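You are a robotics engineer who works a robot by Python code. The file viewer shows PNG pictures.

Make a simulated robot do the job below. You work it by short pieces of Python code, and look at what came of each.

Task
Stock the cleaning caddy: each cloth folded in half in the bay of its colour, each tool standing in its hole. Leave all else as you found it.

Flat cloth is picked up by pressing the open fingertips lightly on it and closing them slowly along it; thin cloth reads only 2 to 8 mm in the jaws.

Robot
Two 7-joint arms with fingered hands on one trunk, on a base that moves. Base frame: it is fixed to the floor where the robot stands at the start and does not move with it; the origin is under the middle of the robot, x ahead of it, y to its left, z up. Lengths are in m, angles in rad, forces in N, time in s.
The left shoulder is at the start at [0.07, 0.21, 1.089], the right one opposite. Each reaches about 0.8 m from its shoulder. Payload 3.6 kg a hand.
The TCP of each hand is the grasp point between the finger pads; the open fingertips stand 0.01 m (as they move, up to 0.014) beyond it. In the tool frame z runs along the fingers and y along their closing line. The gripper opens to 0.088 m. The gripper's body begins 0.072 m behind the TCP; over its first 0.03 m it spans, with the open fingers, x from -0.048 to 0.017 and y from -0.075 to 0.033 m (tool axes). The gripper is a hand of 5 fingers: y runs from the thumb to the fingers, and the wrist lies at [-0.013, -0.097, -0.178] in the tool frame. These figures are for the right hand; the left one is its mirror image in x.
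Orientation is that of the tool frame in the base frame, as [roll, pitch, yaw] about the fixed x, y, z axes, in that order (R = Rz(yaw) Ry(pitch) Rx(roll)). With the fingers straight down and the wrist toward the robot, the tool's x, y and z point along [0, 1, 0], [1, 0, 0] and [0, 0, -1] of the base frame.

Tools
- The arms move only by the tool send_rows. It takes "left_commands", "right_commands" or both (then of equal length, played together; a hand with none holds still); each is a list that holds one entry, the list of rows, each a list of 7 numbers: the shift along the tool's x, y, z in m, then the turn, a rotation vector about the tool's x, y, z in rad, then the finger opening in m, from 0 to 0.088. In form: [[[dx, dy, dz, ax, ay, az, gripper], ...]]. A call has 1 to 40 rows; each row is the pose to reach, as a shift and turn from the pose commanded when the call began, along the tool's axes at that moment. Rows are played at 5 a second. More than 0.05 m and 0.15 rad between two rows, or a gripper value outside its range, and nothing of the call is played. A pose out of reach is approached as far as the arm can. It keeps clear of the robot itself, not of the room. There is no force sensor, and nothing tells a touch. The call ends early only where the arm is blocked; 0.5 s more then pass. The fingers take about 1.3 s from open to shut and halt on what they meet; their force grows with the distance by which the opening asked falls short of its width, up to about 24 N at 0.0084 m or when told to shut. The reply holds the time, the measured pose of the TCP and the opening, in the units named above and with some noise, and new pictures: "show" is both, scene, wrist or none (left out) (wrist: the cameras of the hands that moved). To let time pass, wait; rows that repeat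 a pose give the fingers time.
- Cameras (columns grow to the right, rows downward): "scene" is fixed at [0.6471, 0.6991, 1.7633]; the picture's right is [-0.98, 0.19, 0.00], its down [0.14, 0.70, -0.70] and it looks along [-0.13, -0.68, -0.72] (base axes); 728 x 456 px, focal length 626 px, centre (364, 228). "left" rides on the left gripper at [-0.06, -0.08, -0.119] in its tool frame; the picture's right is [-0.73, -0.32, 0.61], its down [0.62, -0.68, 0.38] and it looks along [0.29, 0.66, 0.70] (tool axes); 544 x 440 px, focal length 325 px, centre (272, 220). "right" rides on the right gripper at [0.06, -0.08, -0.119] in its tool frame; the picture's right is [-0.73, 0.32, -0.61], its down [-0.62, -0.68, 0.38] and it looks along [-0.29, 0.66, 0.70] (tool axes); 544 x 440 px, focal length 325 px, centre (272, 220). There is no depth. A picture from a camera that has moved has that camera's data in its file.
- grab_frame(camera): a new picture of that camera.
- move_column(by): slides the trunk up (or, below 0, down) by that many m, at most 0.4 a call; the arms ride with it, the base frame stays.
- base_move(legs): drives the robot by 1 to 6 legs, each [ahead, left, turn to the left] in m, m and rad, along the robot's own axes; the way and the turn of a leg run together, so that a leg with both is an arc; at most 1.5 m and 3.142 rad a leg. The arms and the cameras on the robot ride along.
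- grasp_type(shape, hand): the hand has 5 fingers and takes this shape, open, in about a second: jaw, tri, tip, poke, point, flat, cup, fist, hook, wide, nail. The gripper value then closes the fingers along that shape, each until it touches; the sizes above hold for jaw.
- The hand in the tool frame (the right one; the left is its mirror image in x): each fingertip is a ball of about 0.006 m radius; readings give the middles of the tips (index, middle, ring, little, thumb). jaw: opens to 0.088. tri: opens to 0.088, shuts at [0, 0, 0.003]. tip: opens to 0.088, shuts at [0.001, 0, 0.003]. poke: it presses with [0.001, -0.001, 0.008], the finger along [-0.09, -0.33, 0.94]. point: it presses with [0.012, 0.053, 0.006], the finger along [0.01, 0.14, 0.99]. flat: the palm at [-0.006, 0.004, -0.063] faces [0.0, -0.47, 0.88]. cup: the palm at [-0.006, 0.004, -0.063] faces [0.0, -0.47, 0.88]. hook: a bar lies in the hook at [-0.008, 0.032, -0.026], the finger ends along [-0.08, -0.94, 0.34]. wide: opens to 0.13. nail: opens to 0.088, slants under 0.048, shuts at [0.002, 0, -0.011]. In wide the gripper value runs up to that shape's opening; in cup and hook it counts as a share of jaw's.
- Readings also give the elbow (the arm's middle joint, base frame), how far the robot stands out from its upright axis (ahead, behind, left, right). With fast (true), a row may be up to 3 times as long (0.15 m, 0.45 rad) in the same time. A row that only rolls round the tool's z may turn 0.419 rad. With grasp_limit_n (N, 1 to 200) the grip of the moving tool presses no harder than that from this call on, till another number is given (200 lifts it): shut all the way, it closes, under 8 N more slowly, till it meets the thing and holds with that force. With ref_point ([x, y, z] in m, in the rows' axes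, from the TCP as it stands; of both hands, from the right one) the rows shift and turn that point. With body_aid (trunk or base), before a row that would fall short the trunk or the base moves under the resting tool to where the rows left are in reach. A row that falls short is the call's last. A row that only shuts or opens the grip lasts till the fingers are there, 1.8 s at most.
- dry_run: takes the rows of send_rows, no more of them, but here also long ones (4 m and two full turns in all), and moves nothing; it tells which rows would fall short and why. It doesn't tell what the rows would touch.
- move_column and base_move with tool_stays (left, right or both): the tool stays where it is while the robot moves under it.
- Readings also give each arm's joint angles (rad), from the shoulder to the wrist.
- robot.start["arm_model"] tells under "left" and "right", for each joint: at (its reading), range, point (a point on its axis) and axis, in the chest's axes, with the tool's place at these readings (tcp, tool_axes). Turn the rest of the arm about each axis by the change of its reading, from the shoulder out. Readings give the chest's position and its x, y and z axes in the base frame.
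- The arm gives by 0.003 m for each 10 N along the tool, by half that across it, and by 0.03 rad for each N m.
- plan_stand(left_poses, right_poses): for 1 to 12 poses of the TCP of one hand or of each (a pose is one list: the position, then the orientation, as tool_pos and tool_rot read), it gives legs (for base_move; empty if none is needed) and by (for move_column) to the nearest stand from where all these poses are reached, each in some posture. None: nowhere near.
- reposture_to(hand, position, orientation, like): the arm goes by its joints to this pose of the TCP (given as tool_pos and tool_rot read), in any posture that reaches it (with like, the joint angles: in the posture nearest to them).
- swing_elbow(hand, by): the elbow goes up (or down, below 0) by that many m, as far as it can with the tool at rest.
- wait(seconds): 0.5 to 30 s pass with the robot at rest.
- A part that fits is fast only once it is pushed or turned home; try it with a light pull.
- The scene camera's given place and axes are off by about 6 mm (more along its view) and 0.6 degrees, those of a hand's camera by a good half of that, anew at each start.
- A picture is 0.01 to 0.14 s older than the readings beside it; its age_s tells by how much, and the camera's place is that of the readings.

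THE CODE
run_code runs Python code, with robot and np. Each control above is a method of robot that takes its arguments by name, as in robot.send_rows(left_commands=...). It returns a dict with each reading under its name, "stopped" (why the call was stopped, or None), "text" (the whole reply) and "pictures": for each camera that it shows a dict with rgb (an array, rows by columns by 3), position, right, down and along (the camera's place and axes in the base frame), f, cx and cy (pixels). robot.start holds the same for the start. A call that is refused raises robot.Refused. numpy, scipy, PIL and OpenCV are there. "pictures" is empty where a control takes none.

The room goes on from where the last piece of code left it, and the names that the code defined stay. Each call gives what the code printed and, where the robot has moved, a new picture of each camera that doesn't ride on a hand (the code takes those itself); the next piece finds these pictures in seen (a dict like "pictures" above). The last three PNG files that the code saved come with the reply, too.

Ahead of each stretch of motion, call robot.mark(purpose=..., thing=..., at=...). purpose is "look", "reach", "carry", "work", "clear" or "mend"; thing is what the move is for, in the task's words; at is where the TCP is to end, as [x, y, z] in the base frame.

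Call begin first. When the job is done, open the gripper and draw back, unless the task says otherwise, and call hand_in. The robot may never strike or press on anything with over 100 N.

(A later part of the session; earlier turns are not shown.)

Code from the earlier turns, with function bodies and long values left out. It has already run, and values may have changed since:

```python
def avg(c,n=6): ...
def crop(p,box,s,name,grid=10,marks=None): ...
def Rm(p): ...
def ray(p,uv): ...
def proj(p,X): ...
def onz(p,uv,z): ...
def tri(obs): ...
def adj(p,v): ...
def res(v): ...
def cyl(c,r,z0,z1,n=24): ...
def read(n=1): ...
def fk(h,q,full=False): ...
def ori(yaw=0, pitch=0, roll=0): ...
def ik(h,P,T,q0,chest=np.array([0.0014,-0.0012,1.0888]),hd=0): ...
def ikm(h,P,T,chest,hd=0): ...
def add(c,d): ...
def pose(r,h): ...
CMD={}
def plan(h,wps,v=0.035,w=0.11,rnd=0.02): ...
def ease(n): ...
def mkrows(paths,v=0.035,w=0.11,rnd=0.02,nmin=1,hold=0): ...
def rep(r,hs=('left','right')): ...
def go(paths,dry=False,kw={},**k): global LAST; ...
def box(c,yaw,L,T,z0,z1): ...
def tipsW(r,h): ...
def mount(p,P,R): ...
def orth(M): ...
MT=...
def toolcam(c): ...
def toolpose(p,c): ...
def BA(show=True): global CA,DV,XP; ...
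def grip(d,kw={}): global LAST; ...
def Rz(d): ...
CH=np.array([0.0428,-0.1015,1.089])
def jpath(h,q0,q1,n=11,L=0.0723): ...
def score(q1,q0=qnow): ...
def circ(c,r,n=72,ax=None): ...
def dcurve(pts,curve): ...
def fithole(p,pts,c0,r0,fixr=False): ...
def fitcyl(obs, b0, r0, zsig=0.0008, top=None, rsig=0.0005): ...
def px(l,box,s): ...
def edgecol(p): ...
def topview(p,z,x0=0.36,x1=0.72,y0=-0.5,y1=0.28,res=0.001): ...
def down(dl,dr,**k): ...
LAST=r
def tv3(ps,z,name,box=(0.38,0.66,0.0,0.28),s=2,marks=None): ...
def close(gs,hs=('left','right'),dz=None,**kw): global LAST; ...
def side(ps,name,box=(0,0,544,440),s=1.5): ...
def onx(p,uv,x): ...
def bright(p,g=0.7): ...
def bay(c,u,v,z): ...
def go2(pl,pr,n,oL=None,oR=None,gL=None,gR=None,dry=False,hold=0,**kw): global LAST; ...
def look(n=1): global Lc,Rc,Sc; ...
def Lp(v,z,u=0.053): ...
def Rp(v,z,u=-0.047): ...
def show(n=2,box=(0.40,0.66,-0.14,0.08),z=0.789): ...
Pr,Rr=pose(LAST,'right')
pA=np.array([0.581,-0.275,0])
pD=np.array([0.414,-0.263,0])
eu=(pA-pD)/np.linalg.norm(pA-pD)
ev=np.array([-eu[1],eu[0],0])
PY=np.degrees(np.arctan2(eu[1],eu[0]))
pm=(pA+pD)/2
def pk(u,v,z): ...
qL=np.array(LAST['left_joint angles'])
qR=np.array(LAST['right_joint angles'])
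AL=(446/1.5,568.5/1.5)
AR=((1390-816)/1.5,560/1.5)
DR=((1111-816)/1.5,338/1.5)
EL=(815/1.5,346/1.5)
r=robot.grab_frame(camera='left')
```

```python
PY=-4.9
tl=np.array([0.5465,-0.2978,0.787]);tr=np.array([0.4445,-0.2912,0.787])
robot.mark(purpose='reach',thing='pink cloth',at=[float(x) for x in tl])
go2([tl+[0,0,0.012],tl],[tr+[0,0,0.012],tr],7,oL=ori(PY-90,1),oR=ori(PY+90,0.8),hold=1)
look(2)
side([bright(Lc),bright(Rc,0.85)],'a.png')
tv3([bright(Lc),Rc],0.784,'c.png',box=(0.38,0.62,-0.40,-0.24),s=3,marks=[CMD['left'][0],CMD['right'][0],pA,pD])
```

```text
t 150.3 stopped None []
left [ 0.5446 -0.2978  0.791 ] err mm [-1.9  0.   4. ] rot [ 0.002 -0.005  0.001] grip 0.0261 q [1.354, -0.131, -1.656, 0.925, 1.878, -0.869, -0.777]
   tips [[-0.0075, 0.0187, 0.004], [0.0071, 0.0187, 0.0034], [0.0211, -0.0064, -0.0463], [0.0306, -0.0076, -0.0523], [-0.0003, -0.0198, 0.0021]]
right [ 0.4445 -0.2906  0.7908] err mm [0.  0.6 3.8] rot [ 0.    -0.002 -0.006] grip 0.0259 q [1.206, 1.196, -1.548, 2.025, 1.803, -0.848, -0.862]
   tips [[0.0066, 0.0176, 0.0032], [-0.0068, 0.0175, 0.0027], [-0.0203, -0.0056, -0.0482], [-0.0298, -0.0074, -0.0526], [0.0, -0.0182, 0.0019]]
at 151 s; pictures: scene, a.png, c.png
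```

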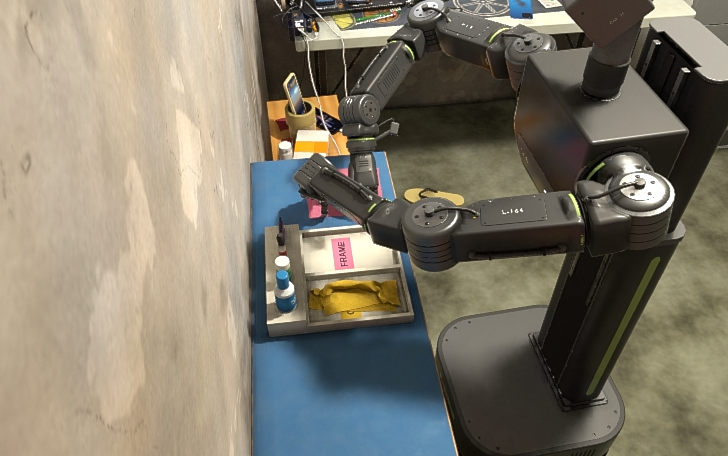

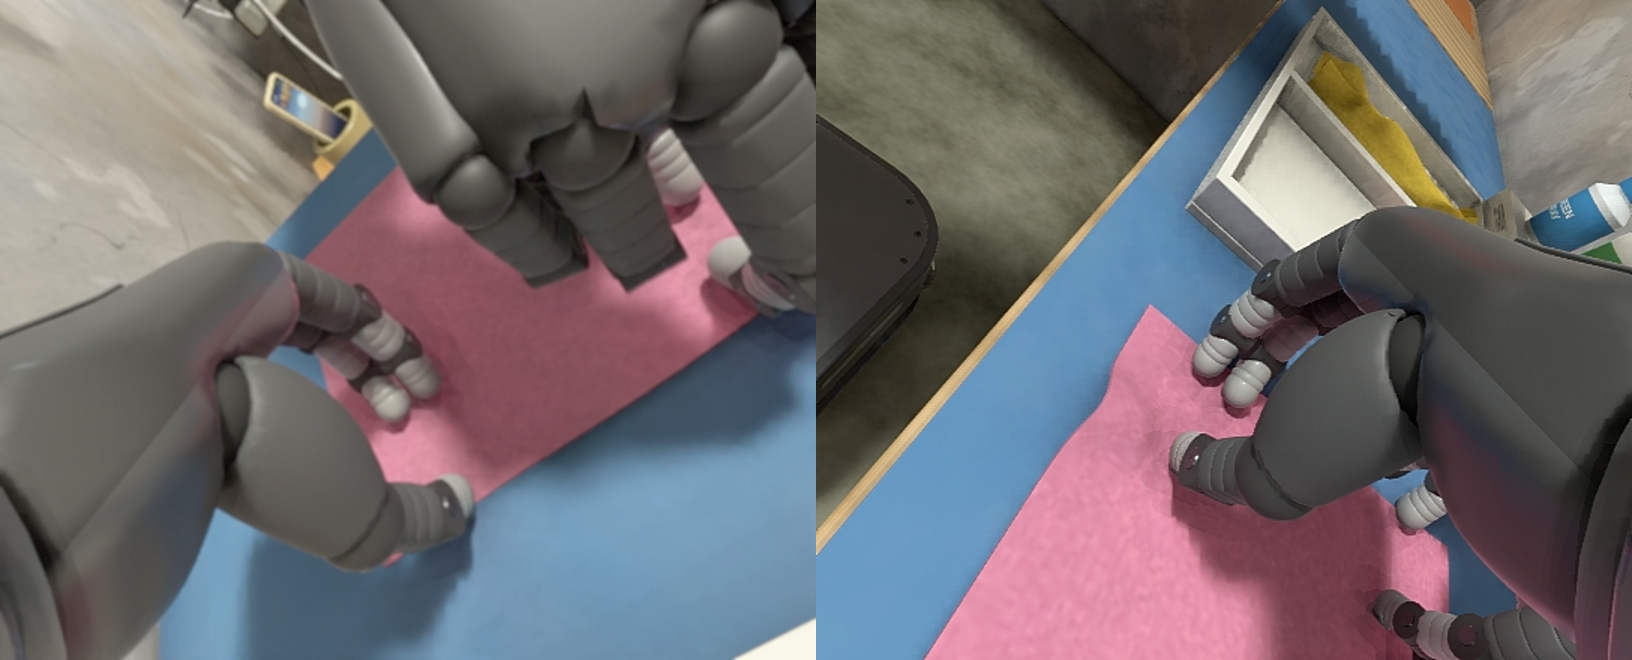

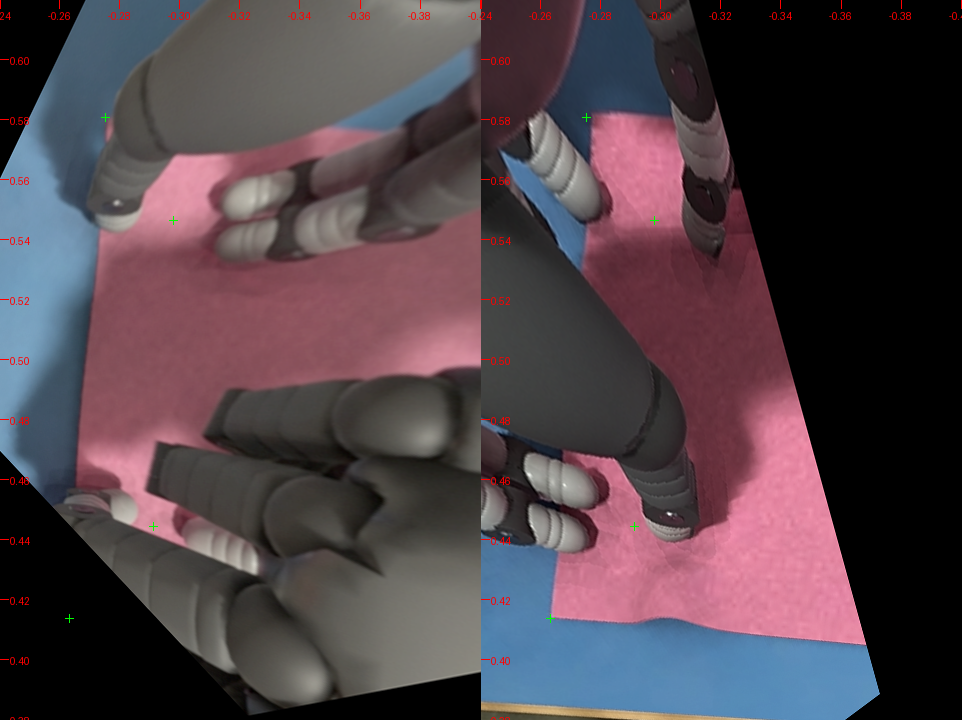

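```python
robot.mark(purpose='reach',thing='pink cloth',at=[float(x) for x in tl])
close([0.022,0.017,0.012,0.007,0.002,0.0,0.0],grasp_limit_n=15)
look(2)
side([bright(Lc),bright(Rc,0.85)],'a.png')
tv3([bright(Lc),Rc],0.784,'c.png',box=(0.38,0.62,-0.44,-0.24),s=3,marks=[CMD['left'][0],CMD['right'][0],pA,pD])
```

```text
t 154.4 stopped None []
left [ 0.5448 -0.2982  0.7909] err mm [-1.7 -0.4  3.9] rot [-0.002 -0.004  0.002] grip 0.0002 q [1.353, -0.129, -1.655, 0.929, 1.878, -0.866, -0.778]
   tips [[-0.0082, 0.0019, 0.0029], [0.0087, 0.0005, 0.0026], [0.0211, -0.0064, -0.0463], [0.0306, -0.0076, -0.0523], [-0.0002, -0.0011, 0.0033]]
right [ 0.4452 -0.288   0.7907] err mm [0.7 3.2 3.7] rot [ 0.006 -0.007 -0.002] grip 0.0 q [1.204, 1.194, -1.548, 2.026, 1.805, -0.843, -0.864]
   tips [[0.0077, 0.0076, 0.004], [-0.0064, 0.0011, 0.0035], [-0.0203, -0.0056, -0.0482], [-0.0317, -0.0071, -0.0525], [0.0016, 0.0015, 0.0024]]
at 157 s; pictures: scene, a.png, c.png
```

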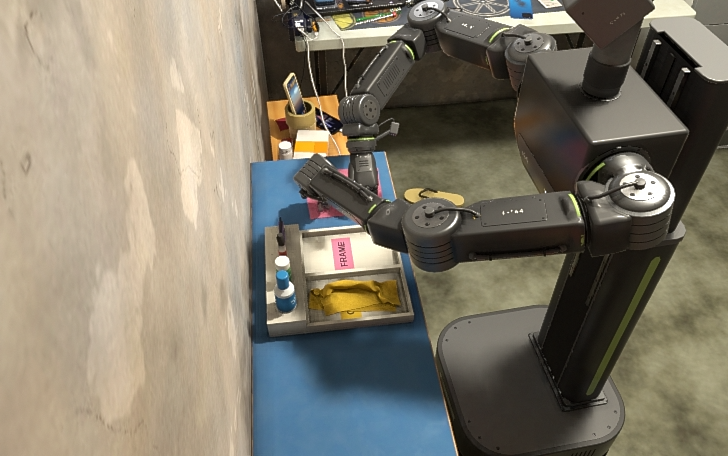

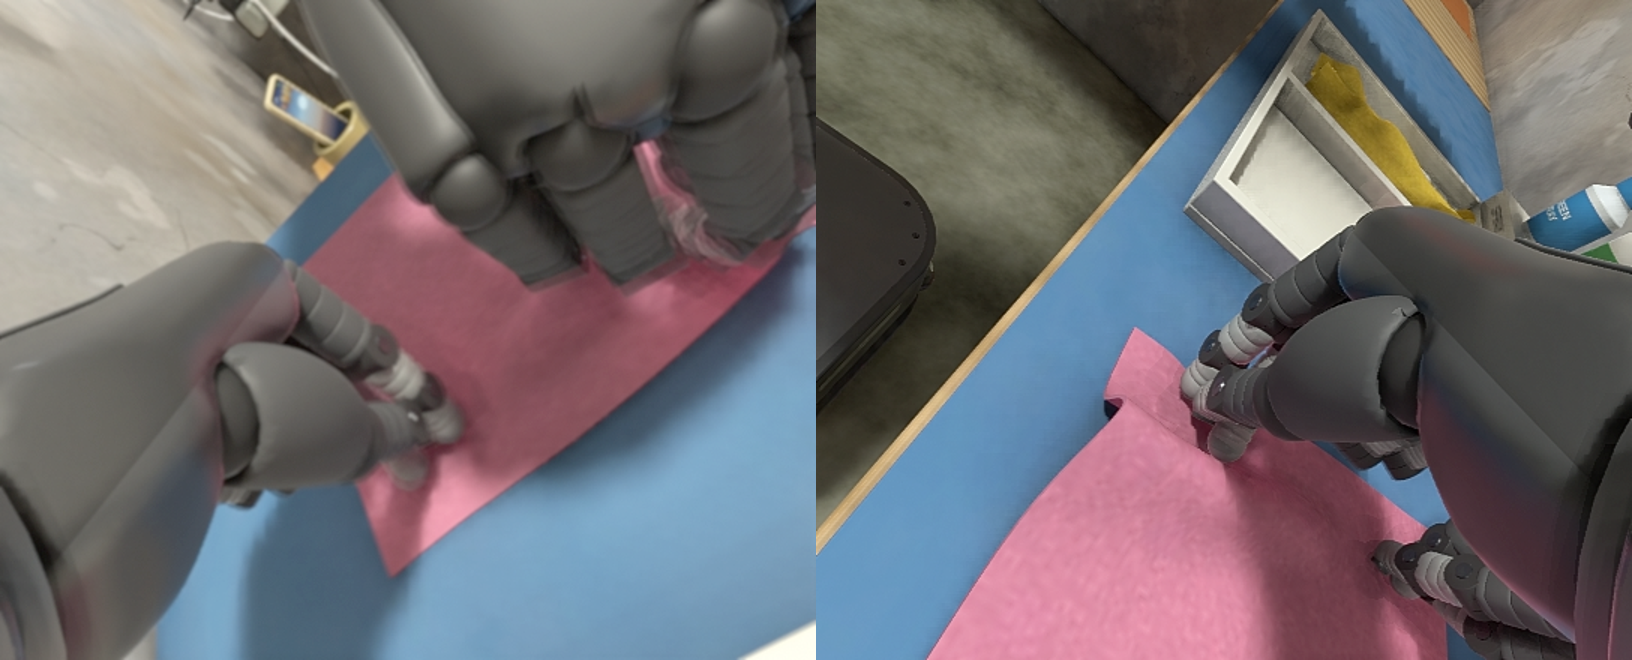

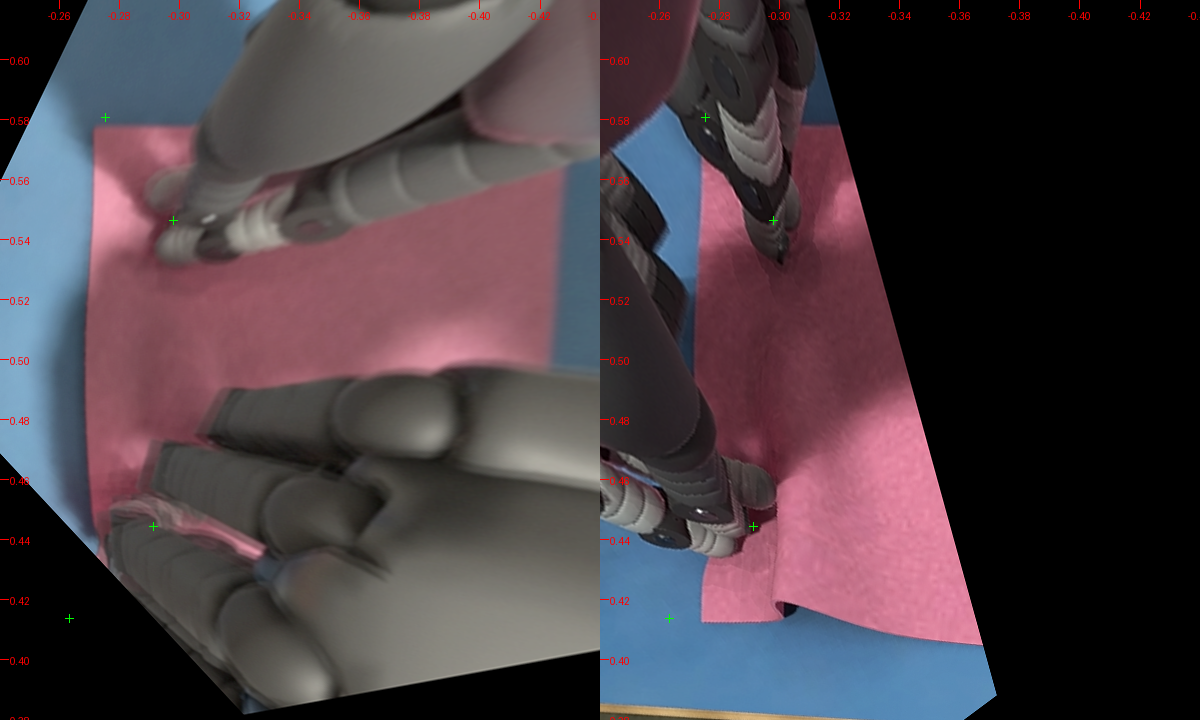

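```python
robot.mark(purpose='mend',thing='pink cloth',at=[float(x) for x in tl+[0,0,0.025]])
go2([tl+[0,0,0.002]],[tr+[0,0,0.002]],4,gL=0.027,gR=0.027,hold=1)
go2([tl+[0,0,0.025]],[tr+[0,0,0.025]],4)
for h in ('left','right'):
    r=robot.grasp_type(shape='tip',hand=h);CMD[h][2]=0.088
rep(r);LAST=r
look(3)
side([bright(Lc),bright(Rc,0.85)],'a.png')
tv3([bright(Lc),Rc],0.784,'c.png',box=(0.38,0.62,-0.44,-0.24),s=3,marks=[CMD['left'][0],CMD['right'][0],pA,pD])
```

```text
t 161.2 stopped None []
left [ 0.5456 -0.2973  0.7911] err mm [-0.9  0.5  2.1] rot [-0.    -0.002 -0.   ] grip 0.0261 q [1.354, -0.131, -1.651, 0.927, 1.88, -0.871, -0.777]
   tips [[-0.0071, 0.0195, 0.0041], [0.0069, 0.0185, 0.0033], [0.0205, -0.0055, -0.0457], [0.0306, -0.0076, -0.0523], [0.0003, -0.0186, 0.0023]]
right [ 0.4448 -0.2911  0.7908] err mm [0.3 0.1 1.8] rot [-0.003 -0.002 -0.003] grip 0.0291 q [1.208, 1.194, -1.548, 2.03, 1.798, -0.852, -0.853]
   tips [[0.0072, 0.0201, 0.0031], [-0.0075, 0.0201, 0.0026], [-0.0214, -0.0048, -0.0463], [-0.0301, -0.0067, -0.0516], [0.0003, -0.023, 0.0025]]
t 162.6 stopped None []
left [ 0.5456 -0.2972  0.8131] err mm [-0.9  0.6  1.1] rot [-0.    -0.002 -0.   ] grip 0.0267 q [1.393, -0.113, -1.632, 0.97, 1.874, -0.895, -0.737]
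   tips [[-0.0071, 0.0195, 0.0041], [0.0069, 0.0185, 0.0033], [0.0205, -0.0055, -0.0457], [0.0306, -0.0076, -0.0523], [-0.0003, -0.0201, 0.0015]]
right [ 0.4451 -0.2898  0.8133] err mm [0.6 1.4 1.3] rot [ 0.002 -0.    -0.005] grip 0.0282 q [1.241, 1.21, -1.517, 2.056, 1.82, -0.894, -0.826]
   tips [[0.0072, 0.0201, 0.0031], [-0.0075, 0.0201, 0.0026], [-0.0214, -0.0048, -0.0463], [-0.0301, -0.0067, -0.0516], [0.0004, -0.0201, 0.0023]]
t 164.7 stopped None []
left [ 0.5456 -0.297   0.8129] err mm [-0.9  0.8  0.9] rot [-0.    -0.002 -0.   ] grip 0.0833 q [1.393, -0.113, -1.634, 0.97, 1.874, -0.895, -0.735]
   tips [[0.0001, 0.0458, 0.0027], [0.0079, -0.0043, -0.0408], [0.0205, -0.0055, -0.0457], [0.0306, -0.0076, -0.0523], [0.0005, -0.0497, 0.001]]
right [ 0.445  -0.2899  0.8131] err mm [0.5 1.3 1.1] rot [ 0.002  0.001 -0.005] grip 0.0794 q [1.239, 1.21, -1.517, 2.056, 1.82, -0.894, -0.826]
   tips [[0.0004, 0.044, 0.0026], [-0.0082, -0.0019, -0.0359], [-0.0214, -0.0048, -0.0463], [-0.0301, -0.0067, -0.0516], [-0.0001, -0.0487, 0.0012]]
at 169 s; pictures: scene, a.png, c.png
```

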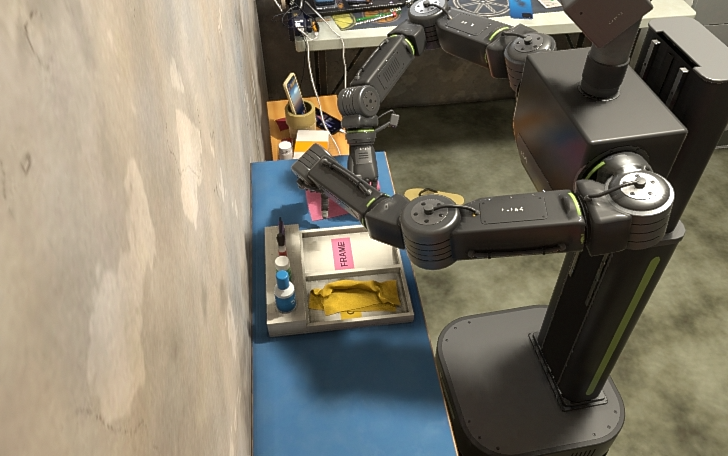

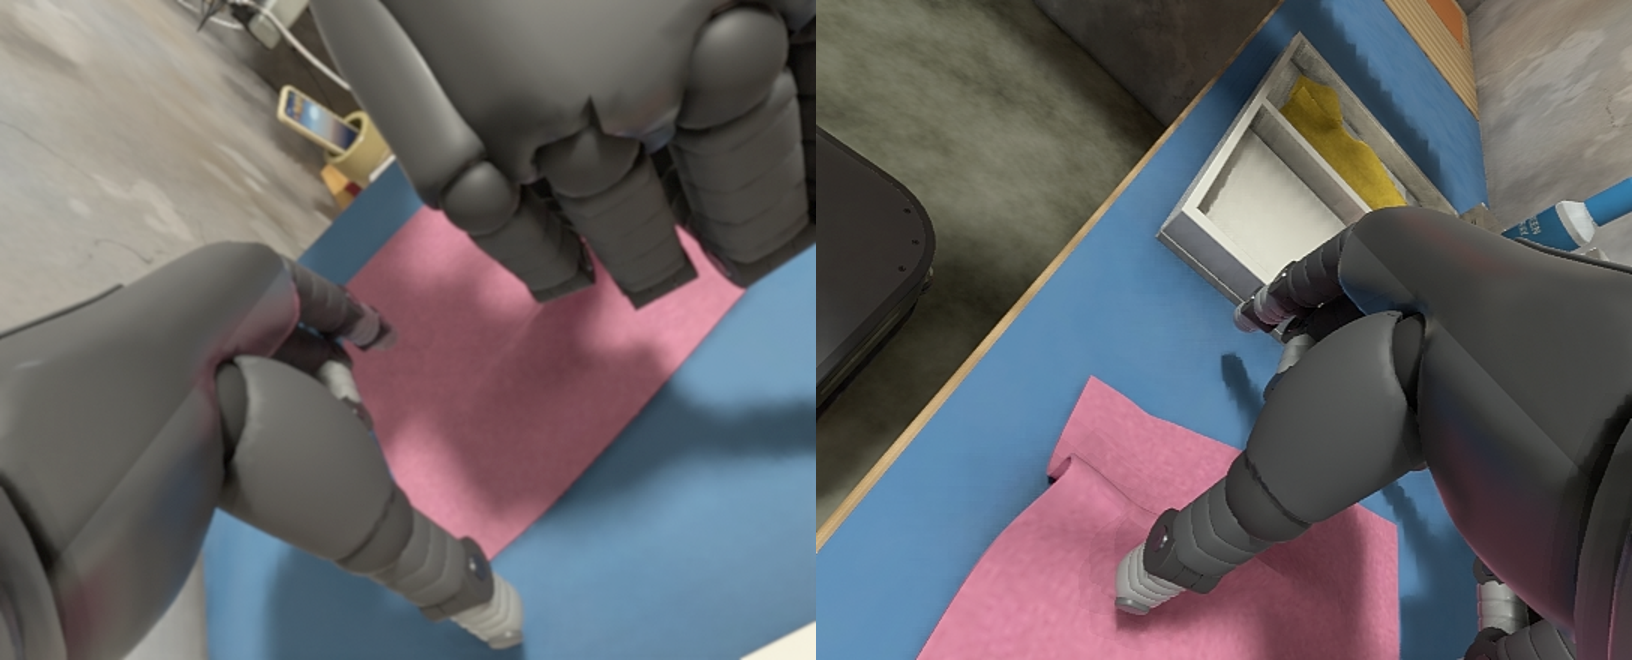

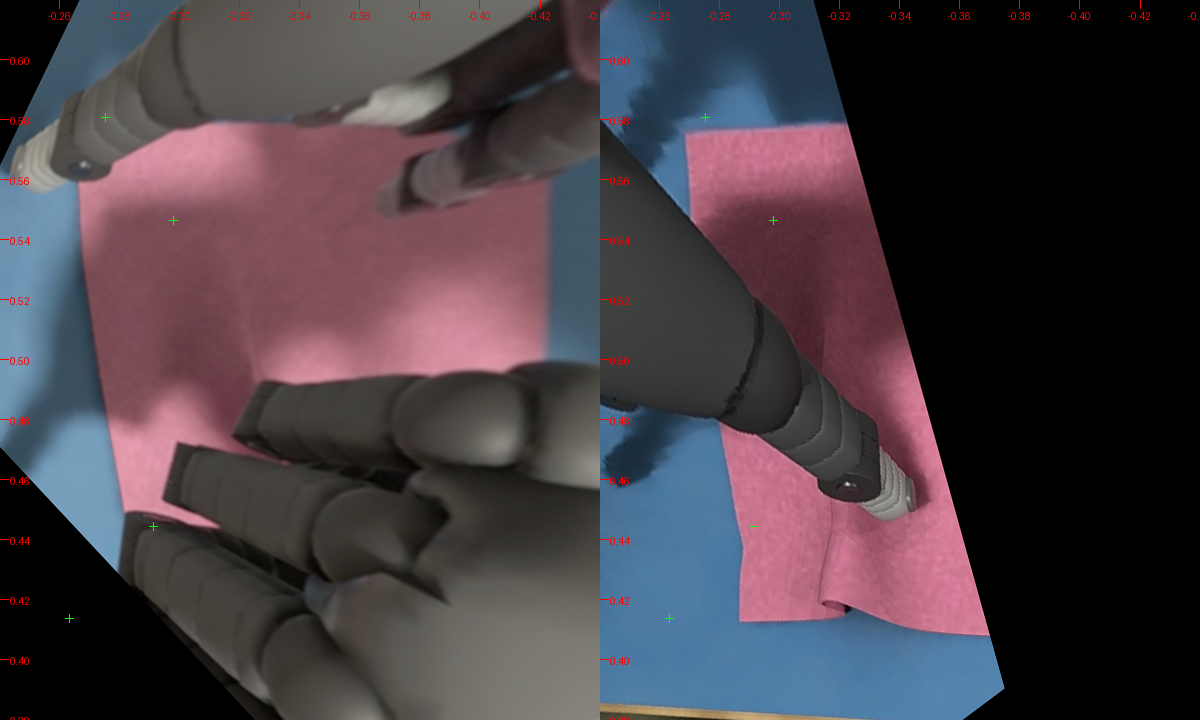

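```python
robot.mark(purpose='mend',thing='pink cloth',at=[0.44,-0.322,0.803])
PY=-2
go2([[0.545,-0.346,0.808]],[[0.44,-0.322,0.806]],6,oL=ori(PY-90,1),oR=ori(PY+90,1),gL=0.04,gR=0.038,hold=2)
look(3)
side([bright(Lc),bright(Rc,0.85)],'a.png')
tv3([Sc,bright(Lc),Rc],0.784,'c.png',box=(0.38,0.62,-0.45,-0.24),s=2.5,marks=[CMD['left'][0],CMD['right'][0],pA,pD])
r=robot.send_rows if False else None
```

```text
t 171.5 stopped None []
left [ 0.5427 -0.3461  0.809 ] err mm [-2.3 -0.1  1. ] rot [-0.004  0.004  0.001] grip 0.0394 q [1.365, -0.3, -1.613, 0.733, 1.855, -0.895, -0.735]
   tips [[-0.0007, 0.026, 0.0028], [0.0065, -0.0029, -0.0386], [0.0209, -0.006, -0.0465], [0.0306, -0.007, -0.0523], [0.0004, -0.0262, 0.0018]]
right [ 0.4384 -0.3214  0.8055] err mm [-1.6  0.6 -0.5] rot [ 0.003  0.004 -0.008] grip 0.0373 q [1.204, 1.272, -1.497, 2.016, 1.915, -0.937, -1.009]
   tips [[0.0004, 0.0248, 0.0031], [-0.0079, -0.0027, -0.0388], [-0.021, -0.0064, -0.0458], [-0.0301, -0.0067, -0.0516], [0.0, -0.0251, 0.0018]]
at 171 s; pictures: scene, a.png, c.png
```

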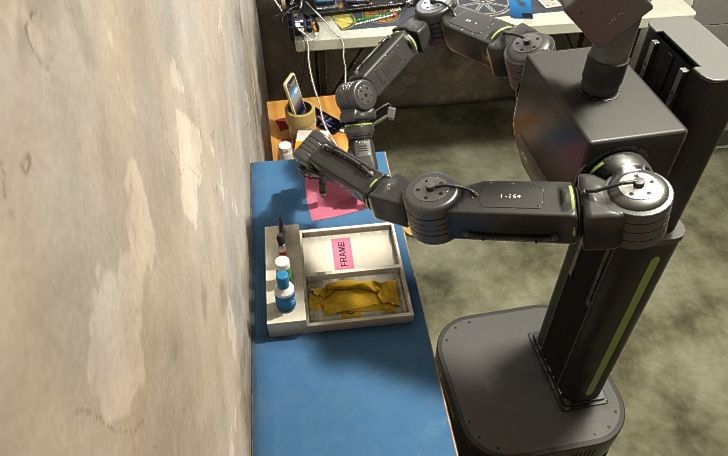

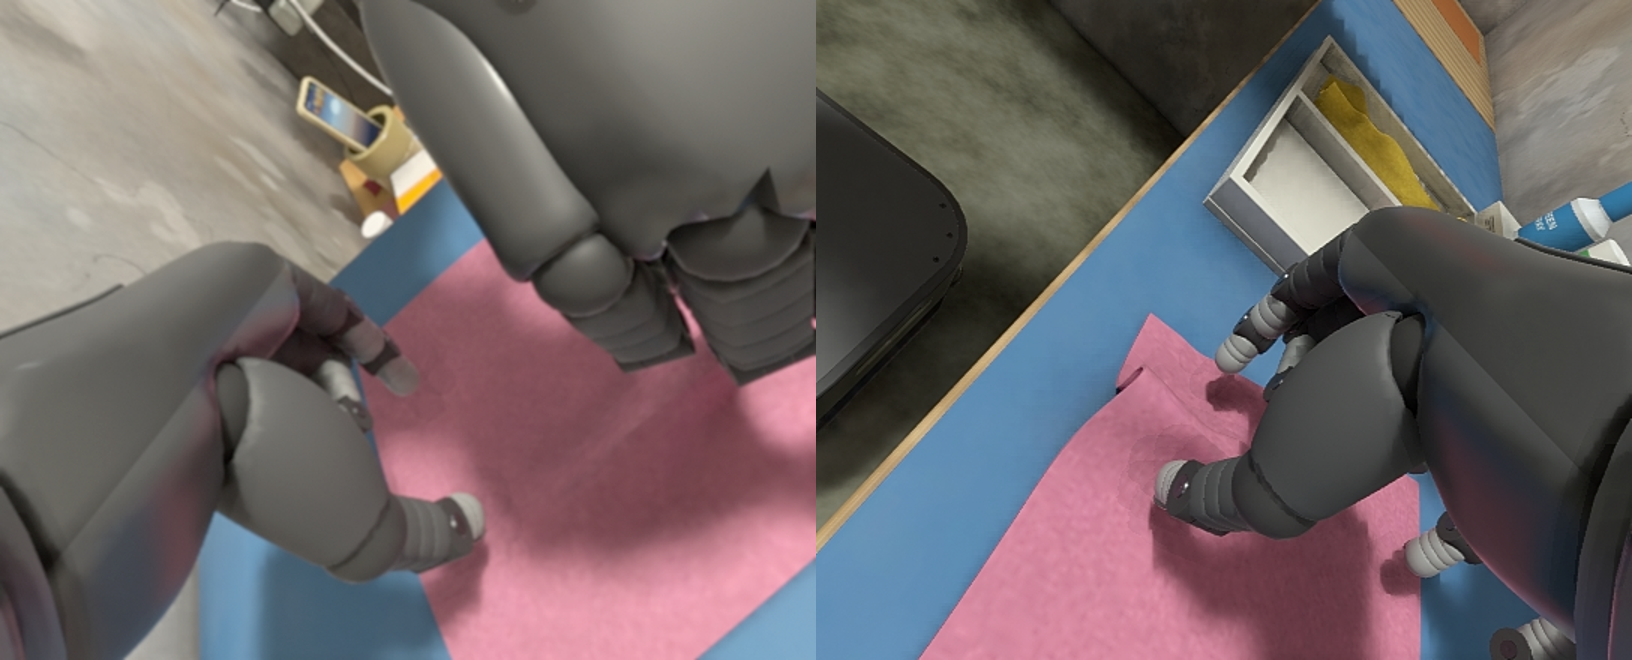

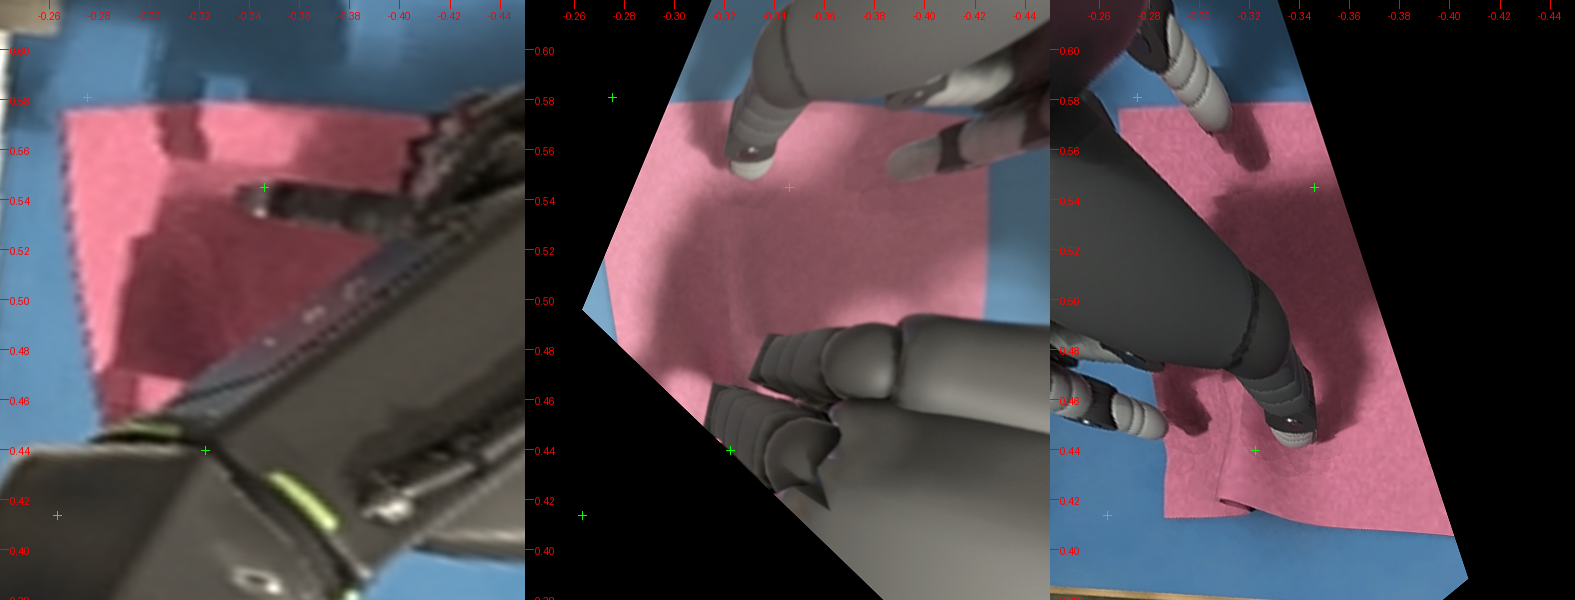

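```python
robot.mark(purpose='mend',thing='pink cloth',at=[0.441,-0.310,0.788])
go({'right':[(np.array([0.440,-0.322,0.7882]),ori(PY+90,1.25),0.038)]},nmin=4,hold=1)
go({'right':[(np.array([0.4405,-0.3105,0.7882]),ori(PY+90,1.25),0.061)]},nmin=7,hold=1)
look(3)
side([bright(Lc),bright(Rc,0.85)],'a.png')
tv3([Sc,bright(Lc),Rc],0.784,'c.png',box=(0.38,0.62,-0.45,-0.24),s=2.5,marks=[CMD['left'][0],CMD['right'][0],pA,pD])
```

```text
t 172.7 stopped None []
right [ 0.439  -0.3208  0.7896] err mm [-1.   1.2  1.4] rot [-0.003  0.004  0.   ] grip 0.0389 q [1.171, 1.257, -1.508, 1.991, 1.904, -0.915, -1.04]
   tips [[0.0004, 0.0248, 0.0031], [-0.0079, -0.0027, -0.0388], [-0.021, -0.0064, -0.0458], [-0.0301, -0.0067, -0.0516], [0.0007, -0.0256, 0.0025]]
t 174.9 stopped None []
right [ 0.4396 -0.3092  0.791 ] err mm [-0.9  1.3  2.8] rot [-0.003  0.004  0.002] grip 0.0636 q [1.201, 1.229, -1.545, 2.002, 1.881, -0.892, -1.0]
   tips [[0.0001, 0.0361, 0.0028], [-0.0079, -0.0027, -0.0388], [-0.021, -0.0064, -0.0458], [-0.0301, -0.0067, -0.0516], [-0.0003, -0.0397, 0.0031]]
at 175 s; pictures: scene, a.png, c.png
```

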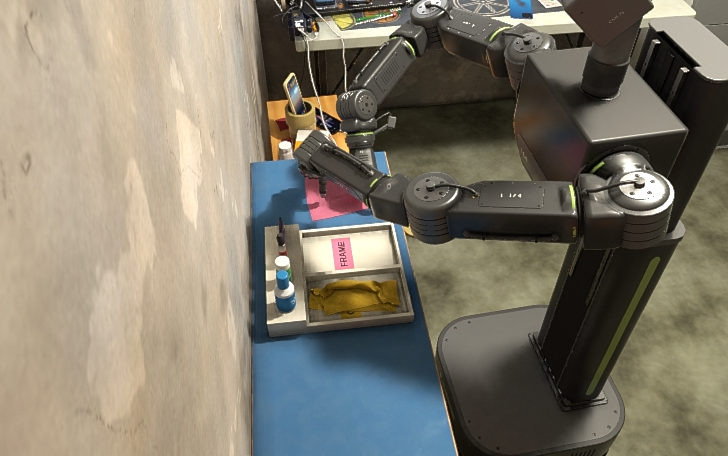

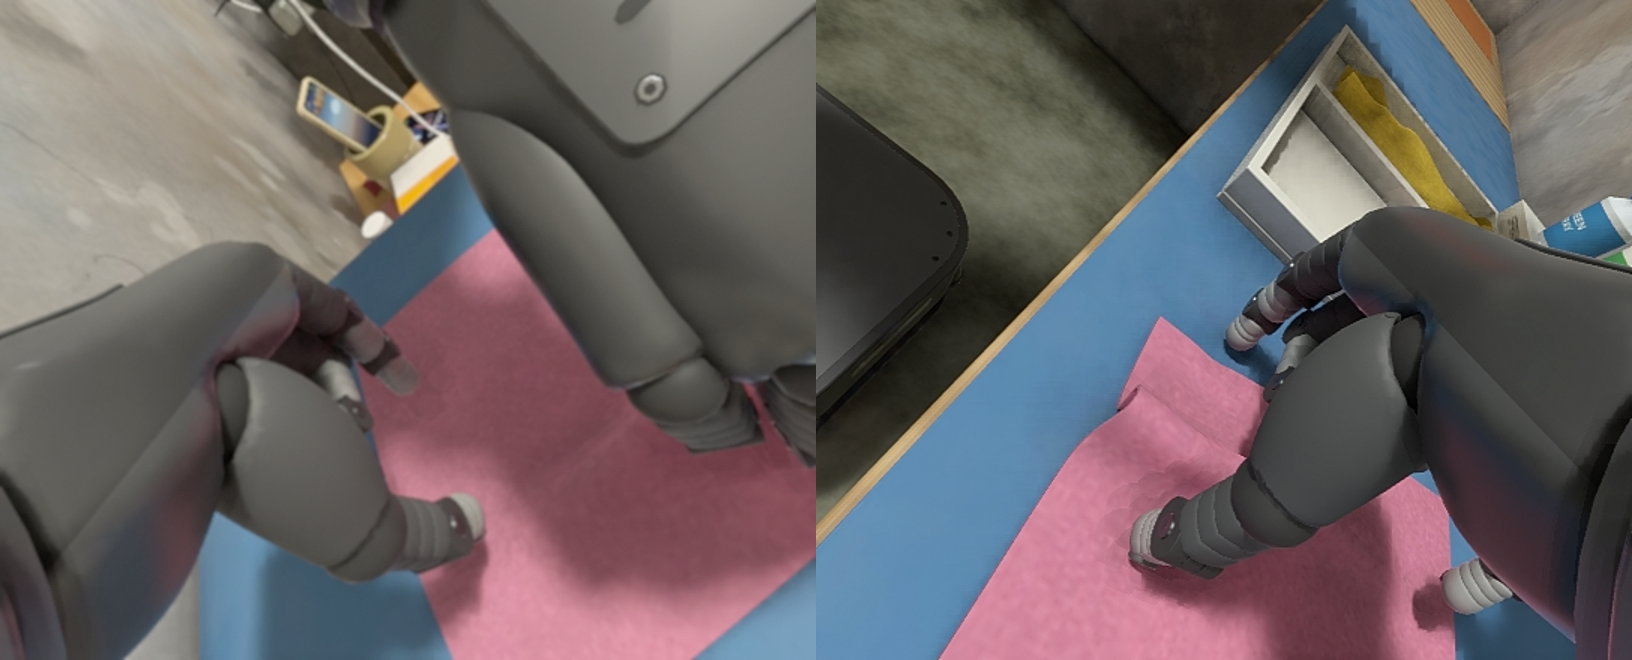

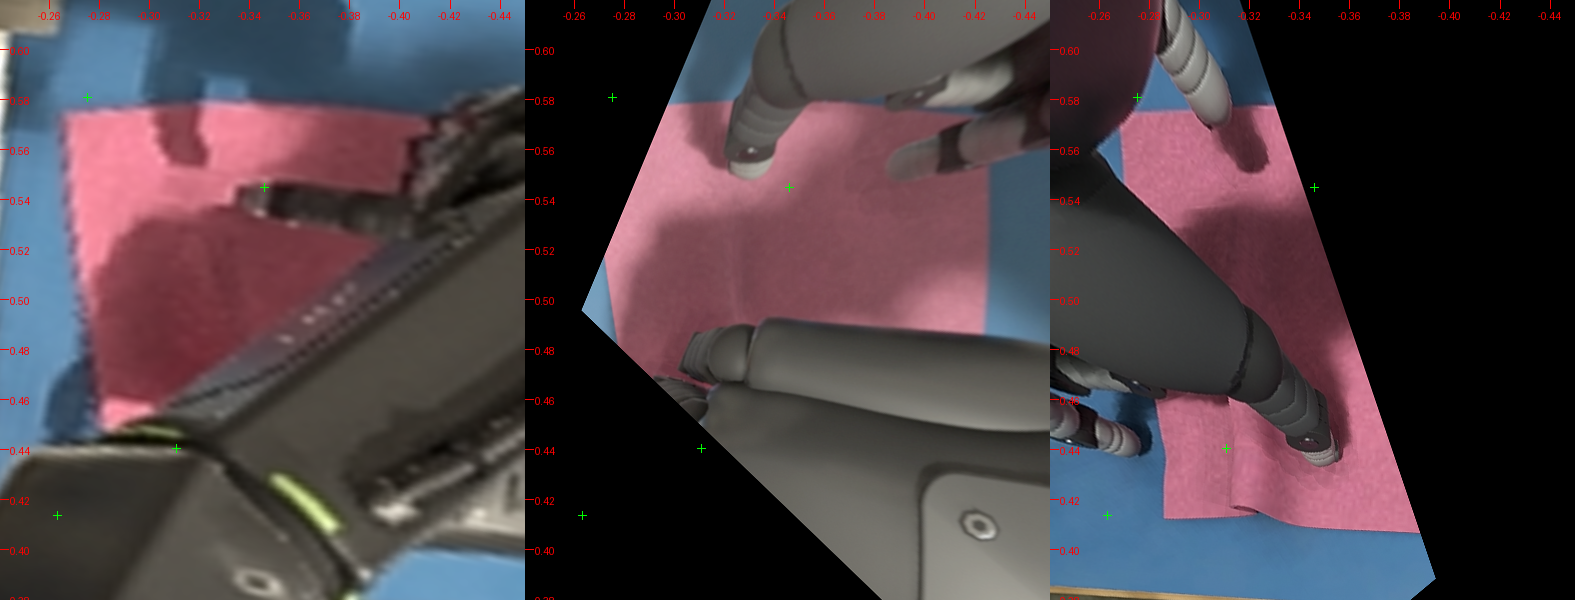

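```python
robot.mark(purpose='mend',thing='pink cloth',at=[0.4405,-0.311,0.786])
oR0=ori(PY+90,-0.1)
go({'right':[(np.array([0.4405,-0.313,0.799]),oR0,0.055),(np.array([0.440,-0.3235,0.799]),oR0,0.04),(np.array([0.440,-0.3235,0.786]),oR0,0.04)]},nmin=8,rnd=0.006,hold=1)
go({'right':[(np.array([0.4405,-0.3125,0.786]),oR0,0.063)]},nmin=7,hold=1)
look(3)
side([bright(Lc),bright(Rc,0.85)],'a.png')
tv3([Sc,bright(Lc),Rc],0.782,'c.png',box=(0.38,0.62,-0.45,-0.24),s=2.5,marks=[CMD['left'][0],CMD['right'][0],pA,pD])
```

```text
t 177.1 stopped None []
right [ 0.4406 -0.3229  0.7901] err mm [0.6 0.6 4.1] rot [ 0.001 -0.004  0.004] grip 0.0396 q [1.196, 1.251, -1.534, 1.991, 1.881, -0.913, -1.023]
   tips [[-0.0001, 0.0247, 0.0032], [-0.0066, -0.0036, -0.04], [-0.021, -0.0064, -0.0458], [-0.0307, -0.0063, -0.0521], [0.0001, -0.0268, 0.002]]
t 179.3 stopped None []
right [ 0.4409 -0.3104  0.7908] err mm [0.4 2.1 4.8] rot [ 0.001 -0.006  0.004] grip 0.059 q [1.197, 1.227, -1.534, 2.005, 1.852, -0.901, -0.977]
   tips [[0.0003, 0.0363, 0.0046], [-0.0069, -0.0033, -0.0425], [-0.0214, -0.006, -0.0481], [-0.0292, -0.0068, -0.0541], [0.0002, -0.0282, 0.004]]
at 180 s; pictures: scene, a.png, c.png
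```

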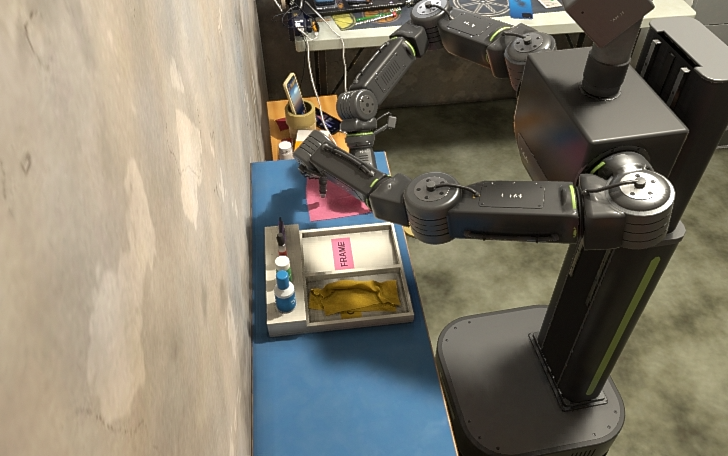

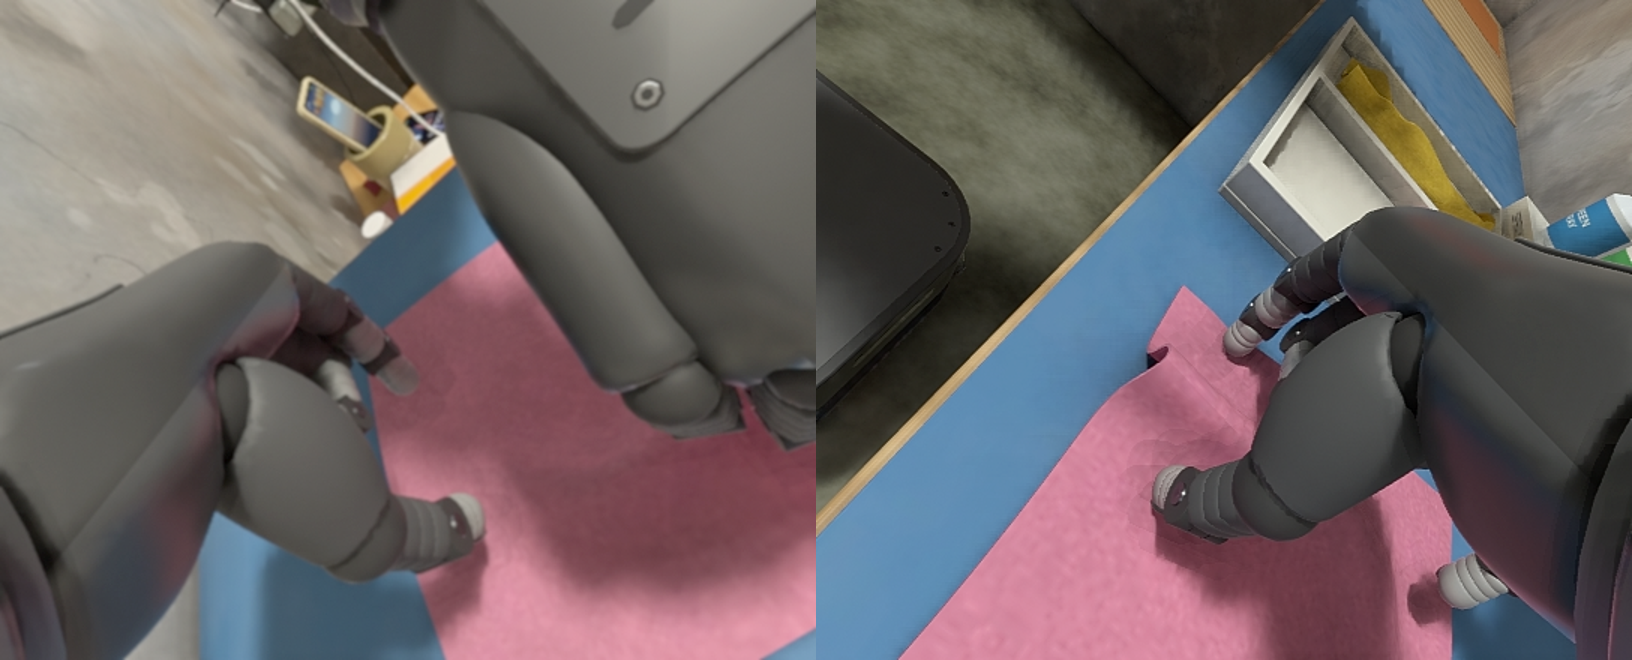

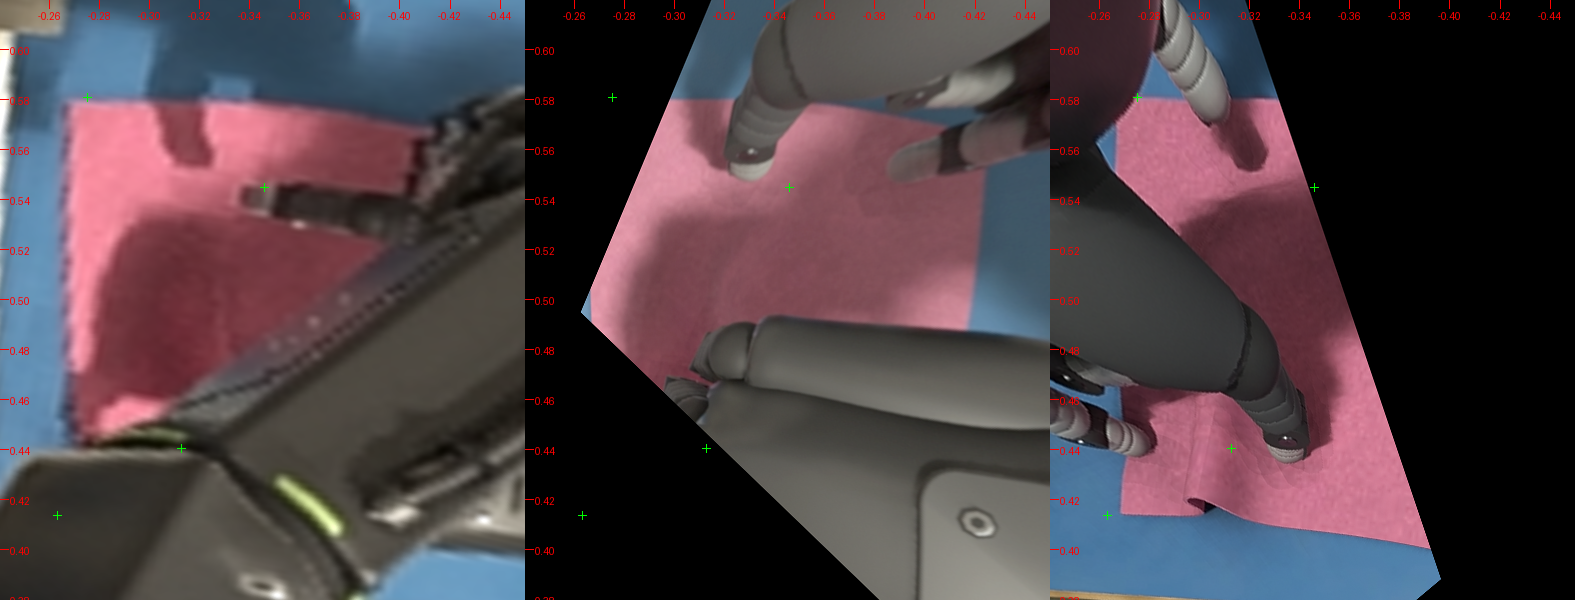

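```python
robot.mark(purpose='mend',thing='pink cloth',at=[0.4405,-0.313,0.788])
go({'right':[(np.array([0.4405,-0.3135,0.7878]),oR0,0.067)]},nmin=3,hold=2)
look(3)
side([bright(Lc),bright(Rc,0.85)],'a.png')
tv3([Sc,bright(Lc),Rc],0.782,'c.png',box=(0.38,0.62,-0.45,-0.24),s=2.5,marks=[CMD['left'][0],CMD['right'][0],pA,pD])
```

```text
t 181.5 stopped None []
right [ 0.4409 -0.314   0.7889] err mm [ 0.4 -0.5  1.1] rot [ 0.002 -0.004  0.002] grip 0.0688 q [1.194, 1.234, -1.532, 2.005, 1.859, -0.901, -0.988]
   tips [[-0.0007, 0.0401, 0.0039], [-0.0063, -0.0026, -0.0402], [-0.0212, -0.0064, -0.0471], [-0.031, -0.0062, -0.0521], [-0.0003, -0.0416, 0.0032]]
at 182 s; pictures: scene, a.png, c.png
```

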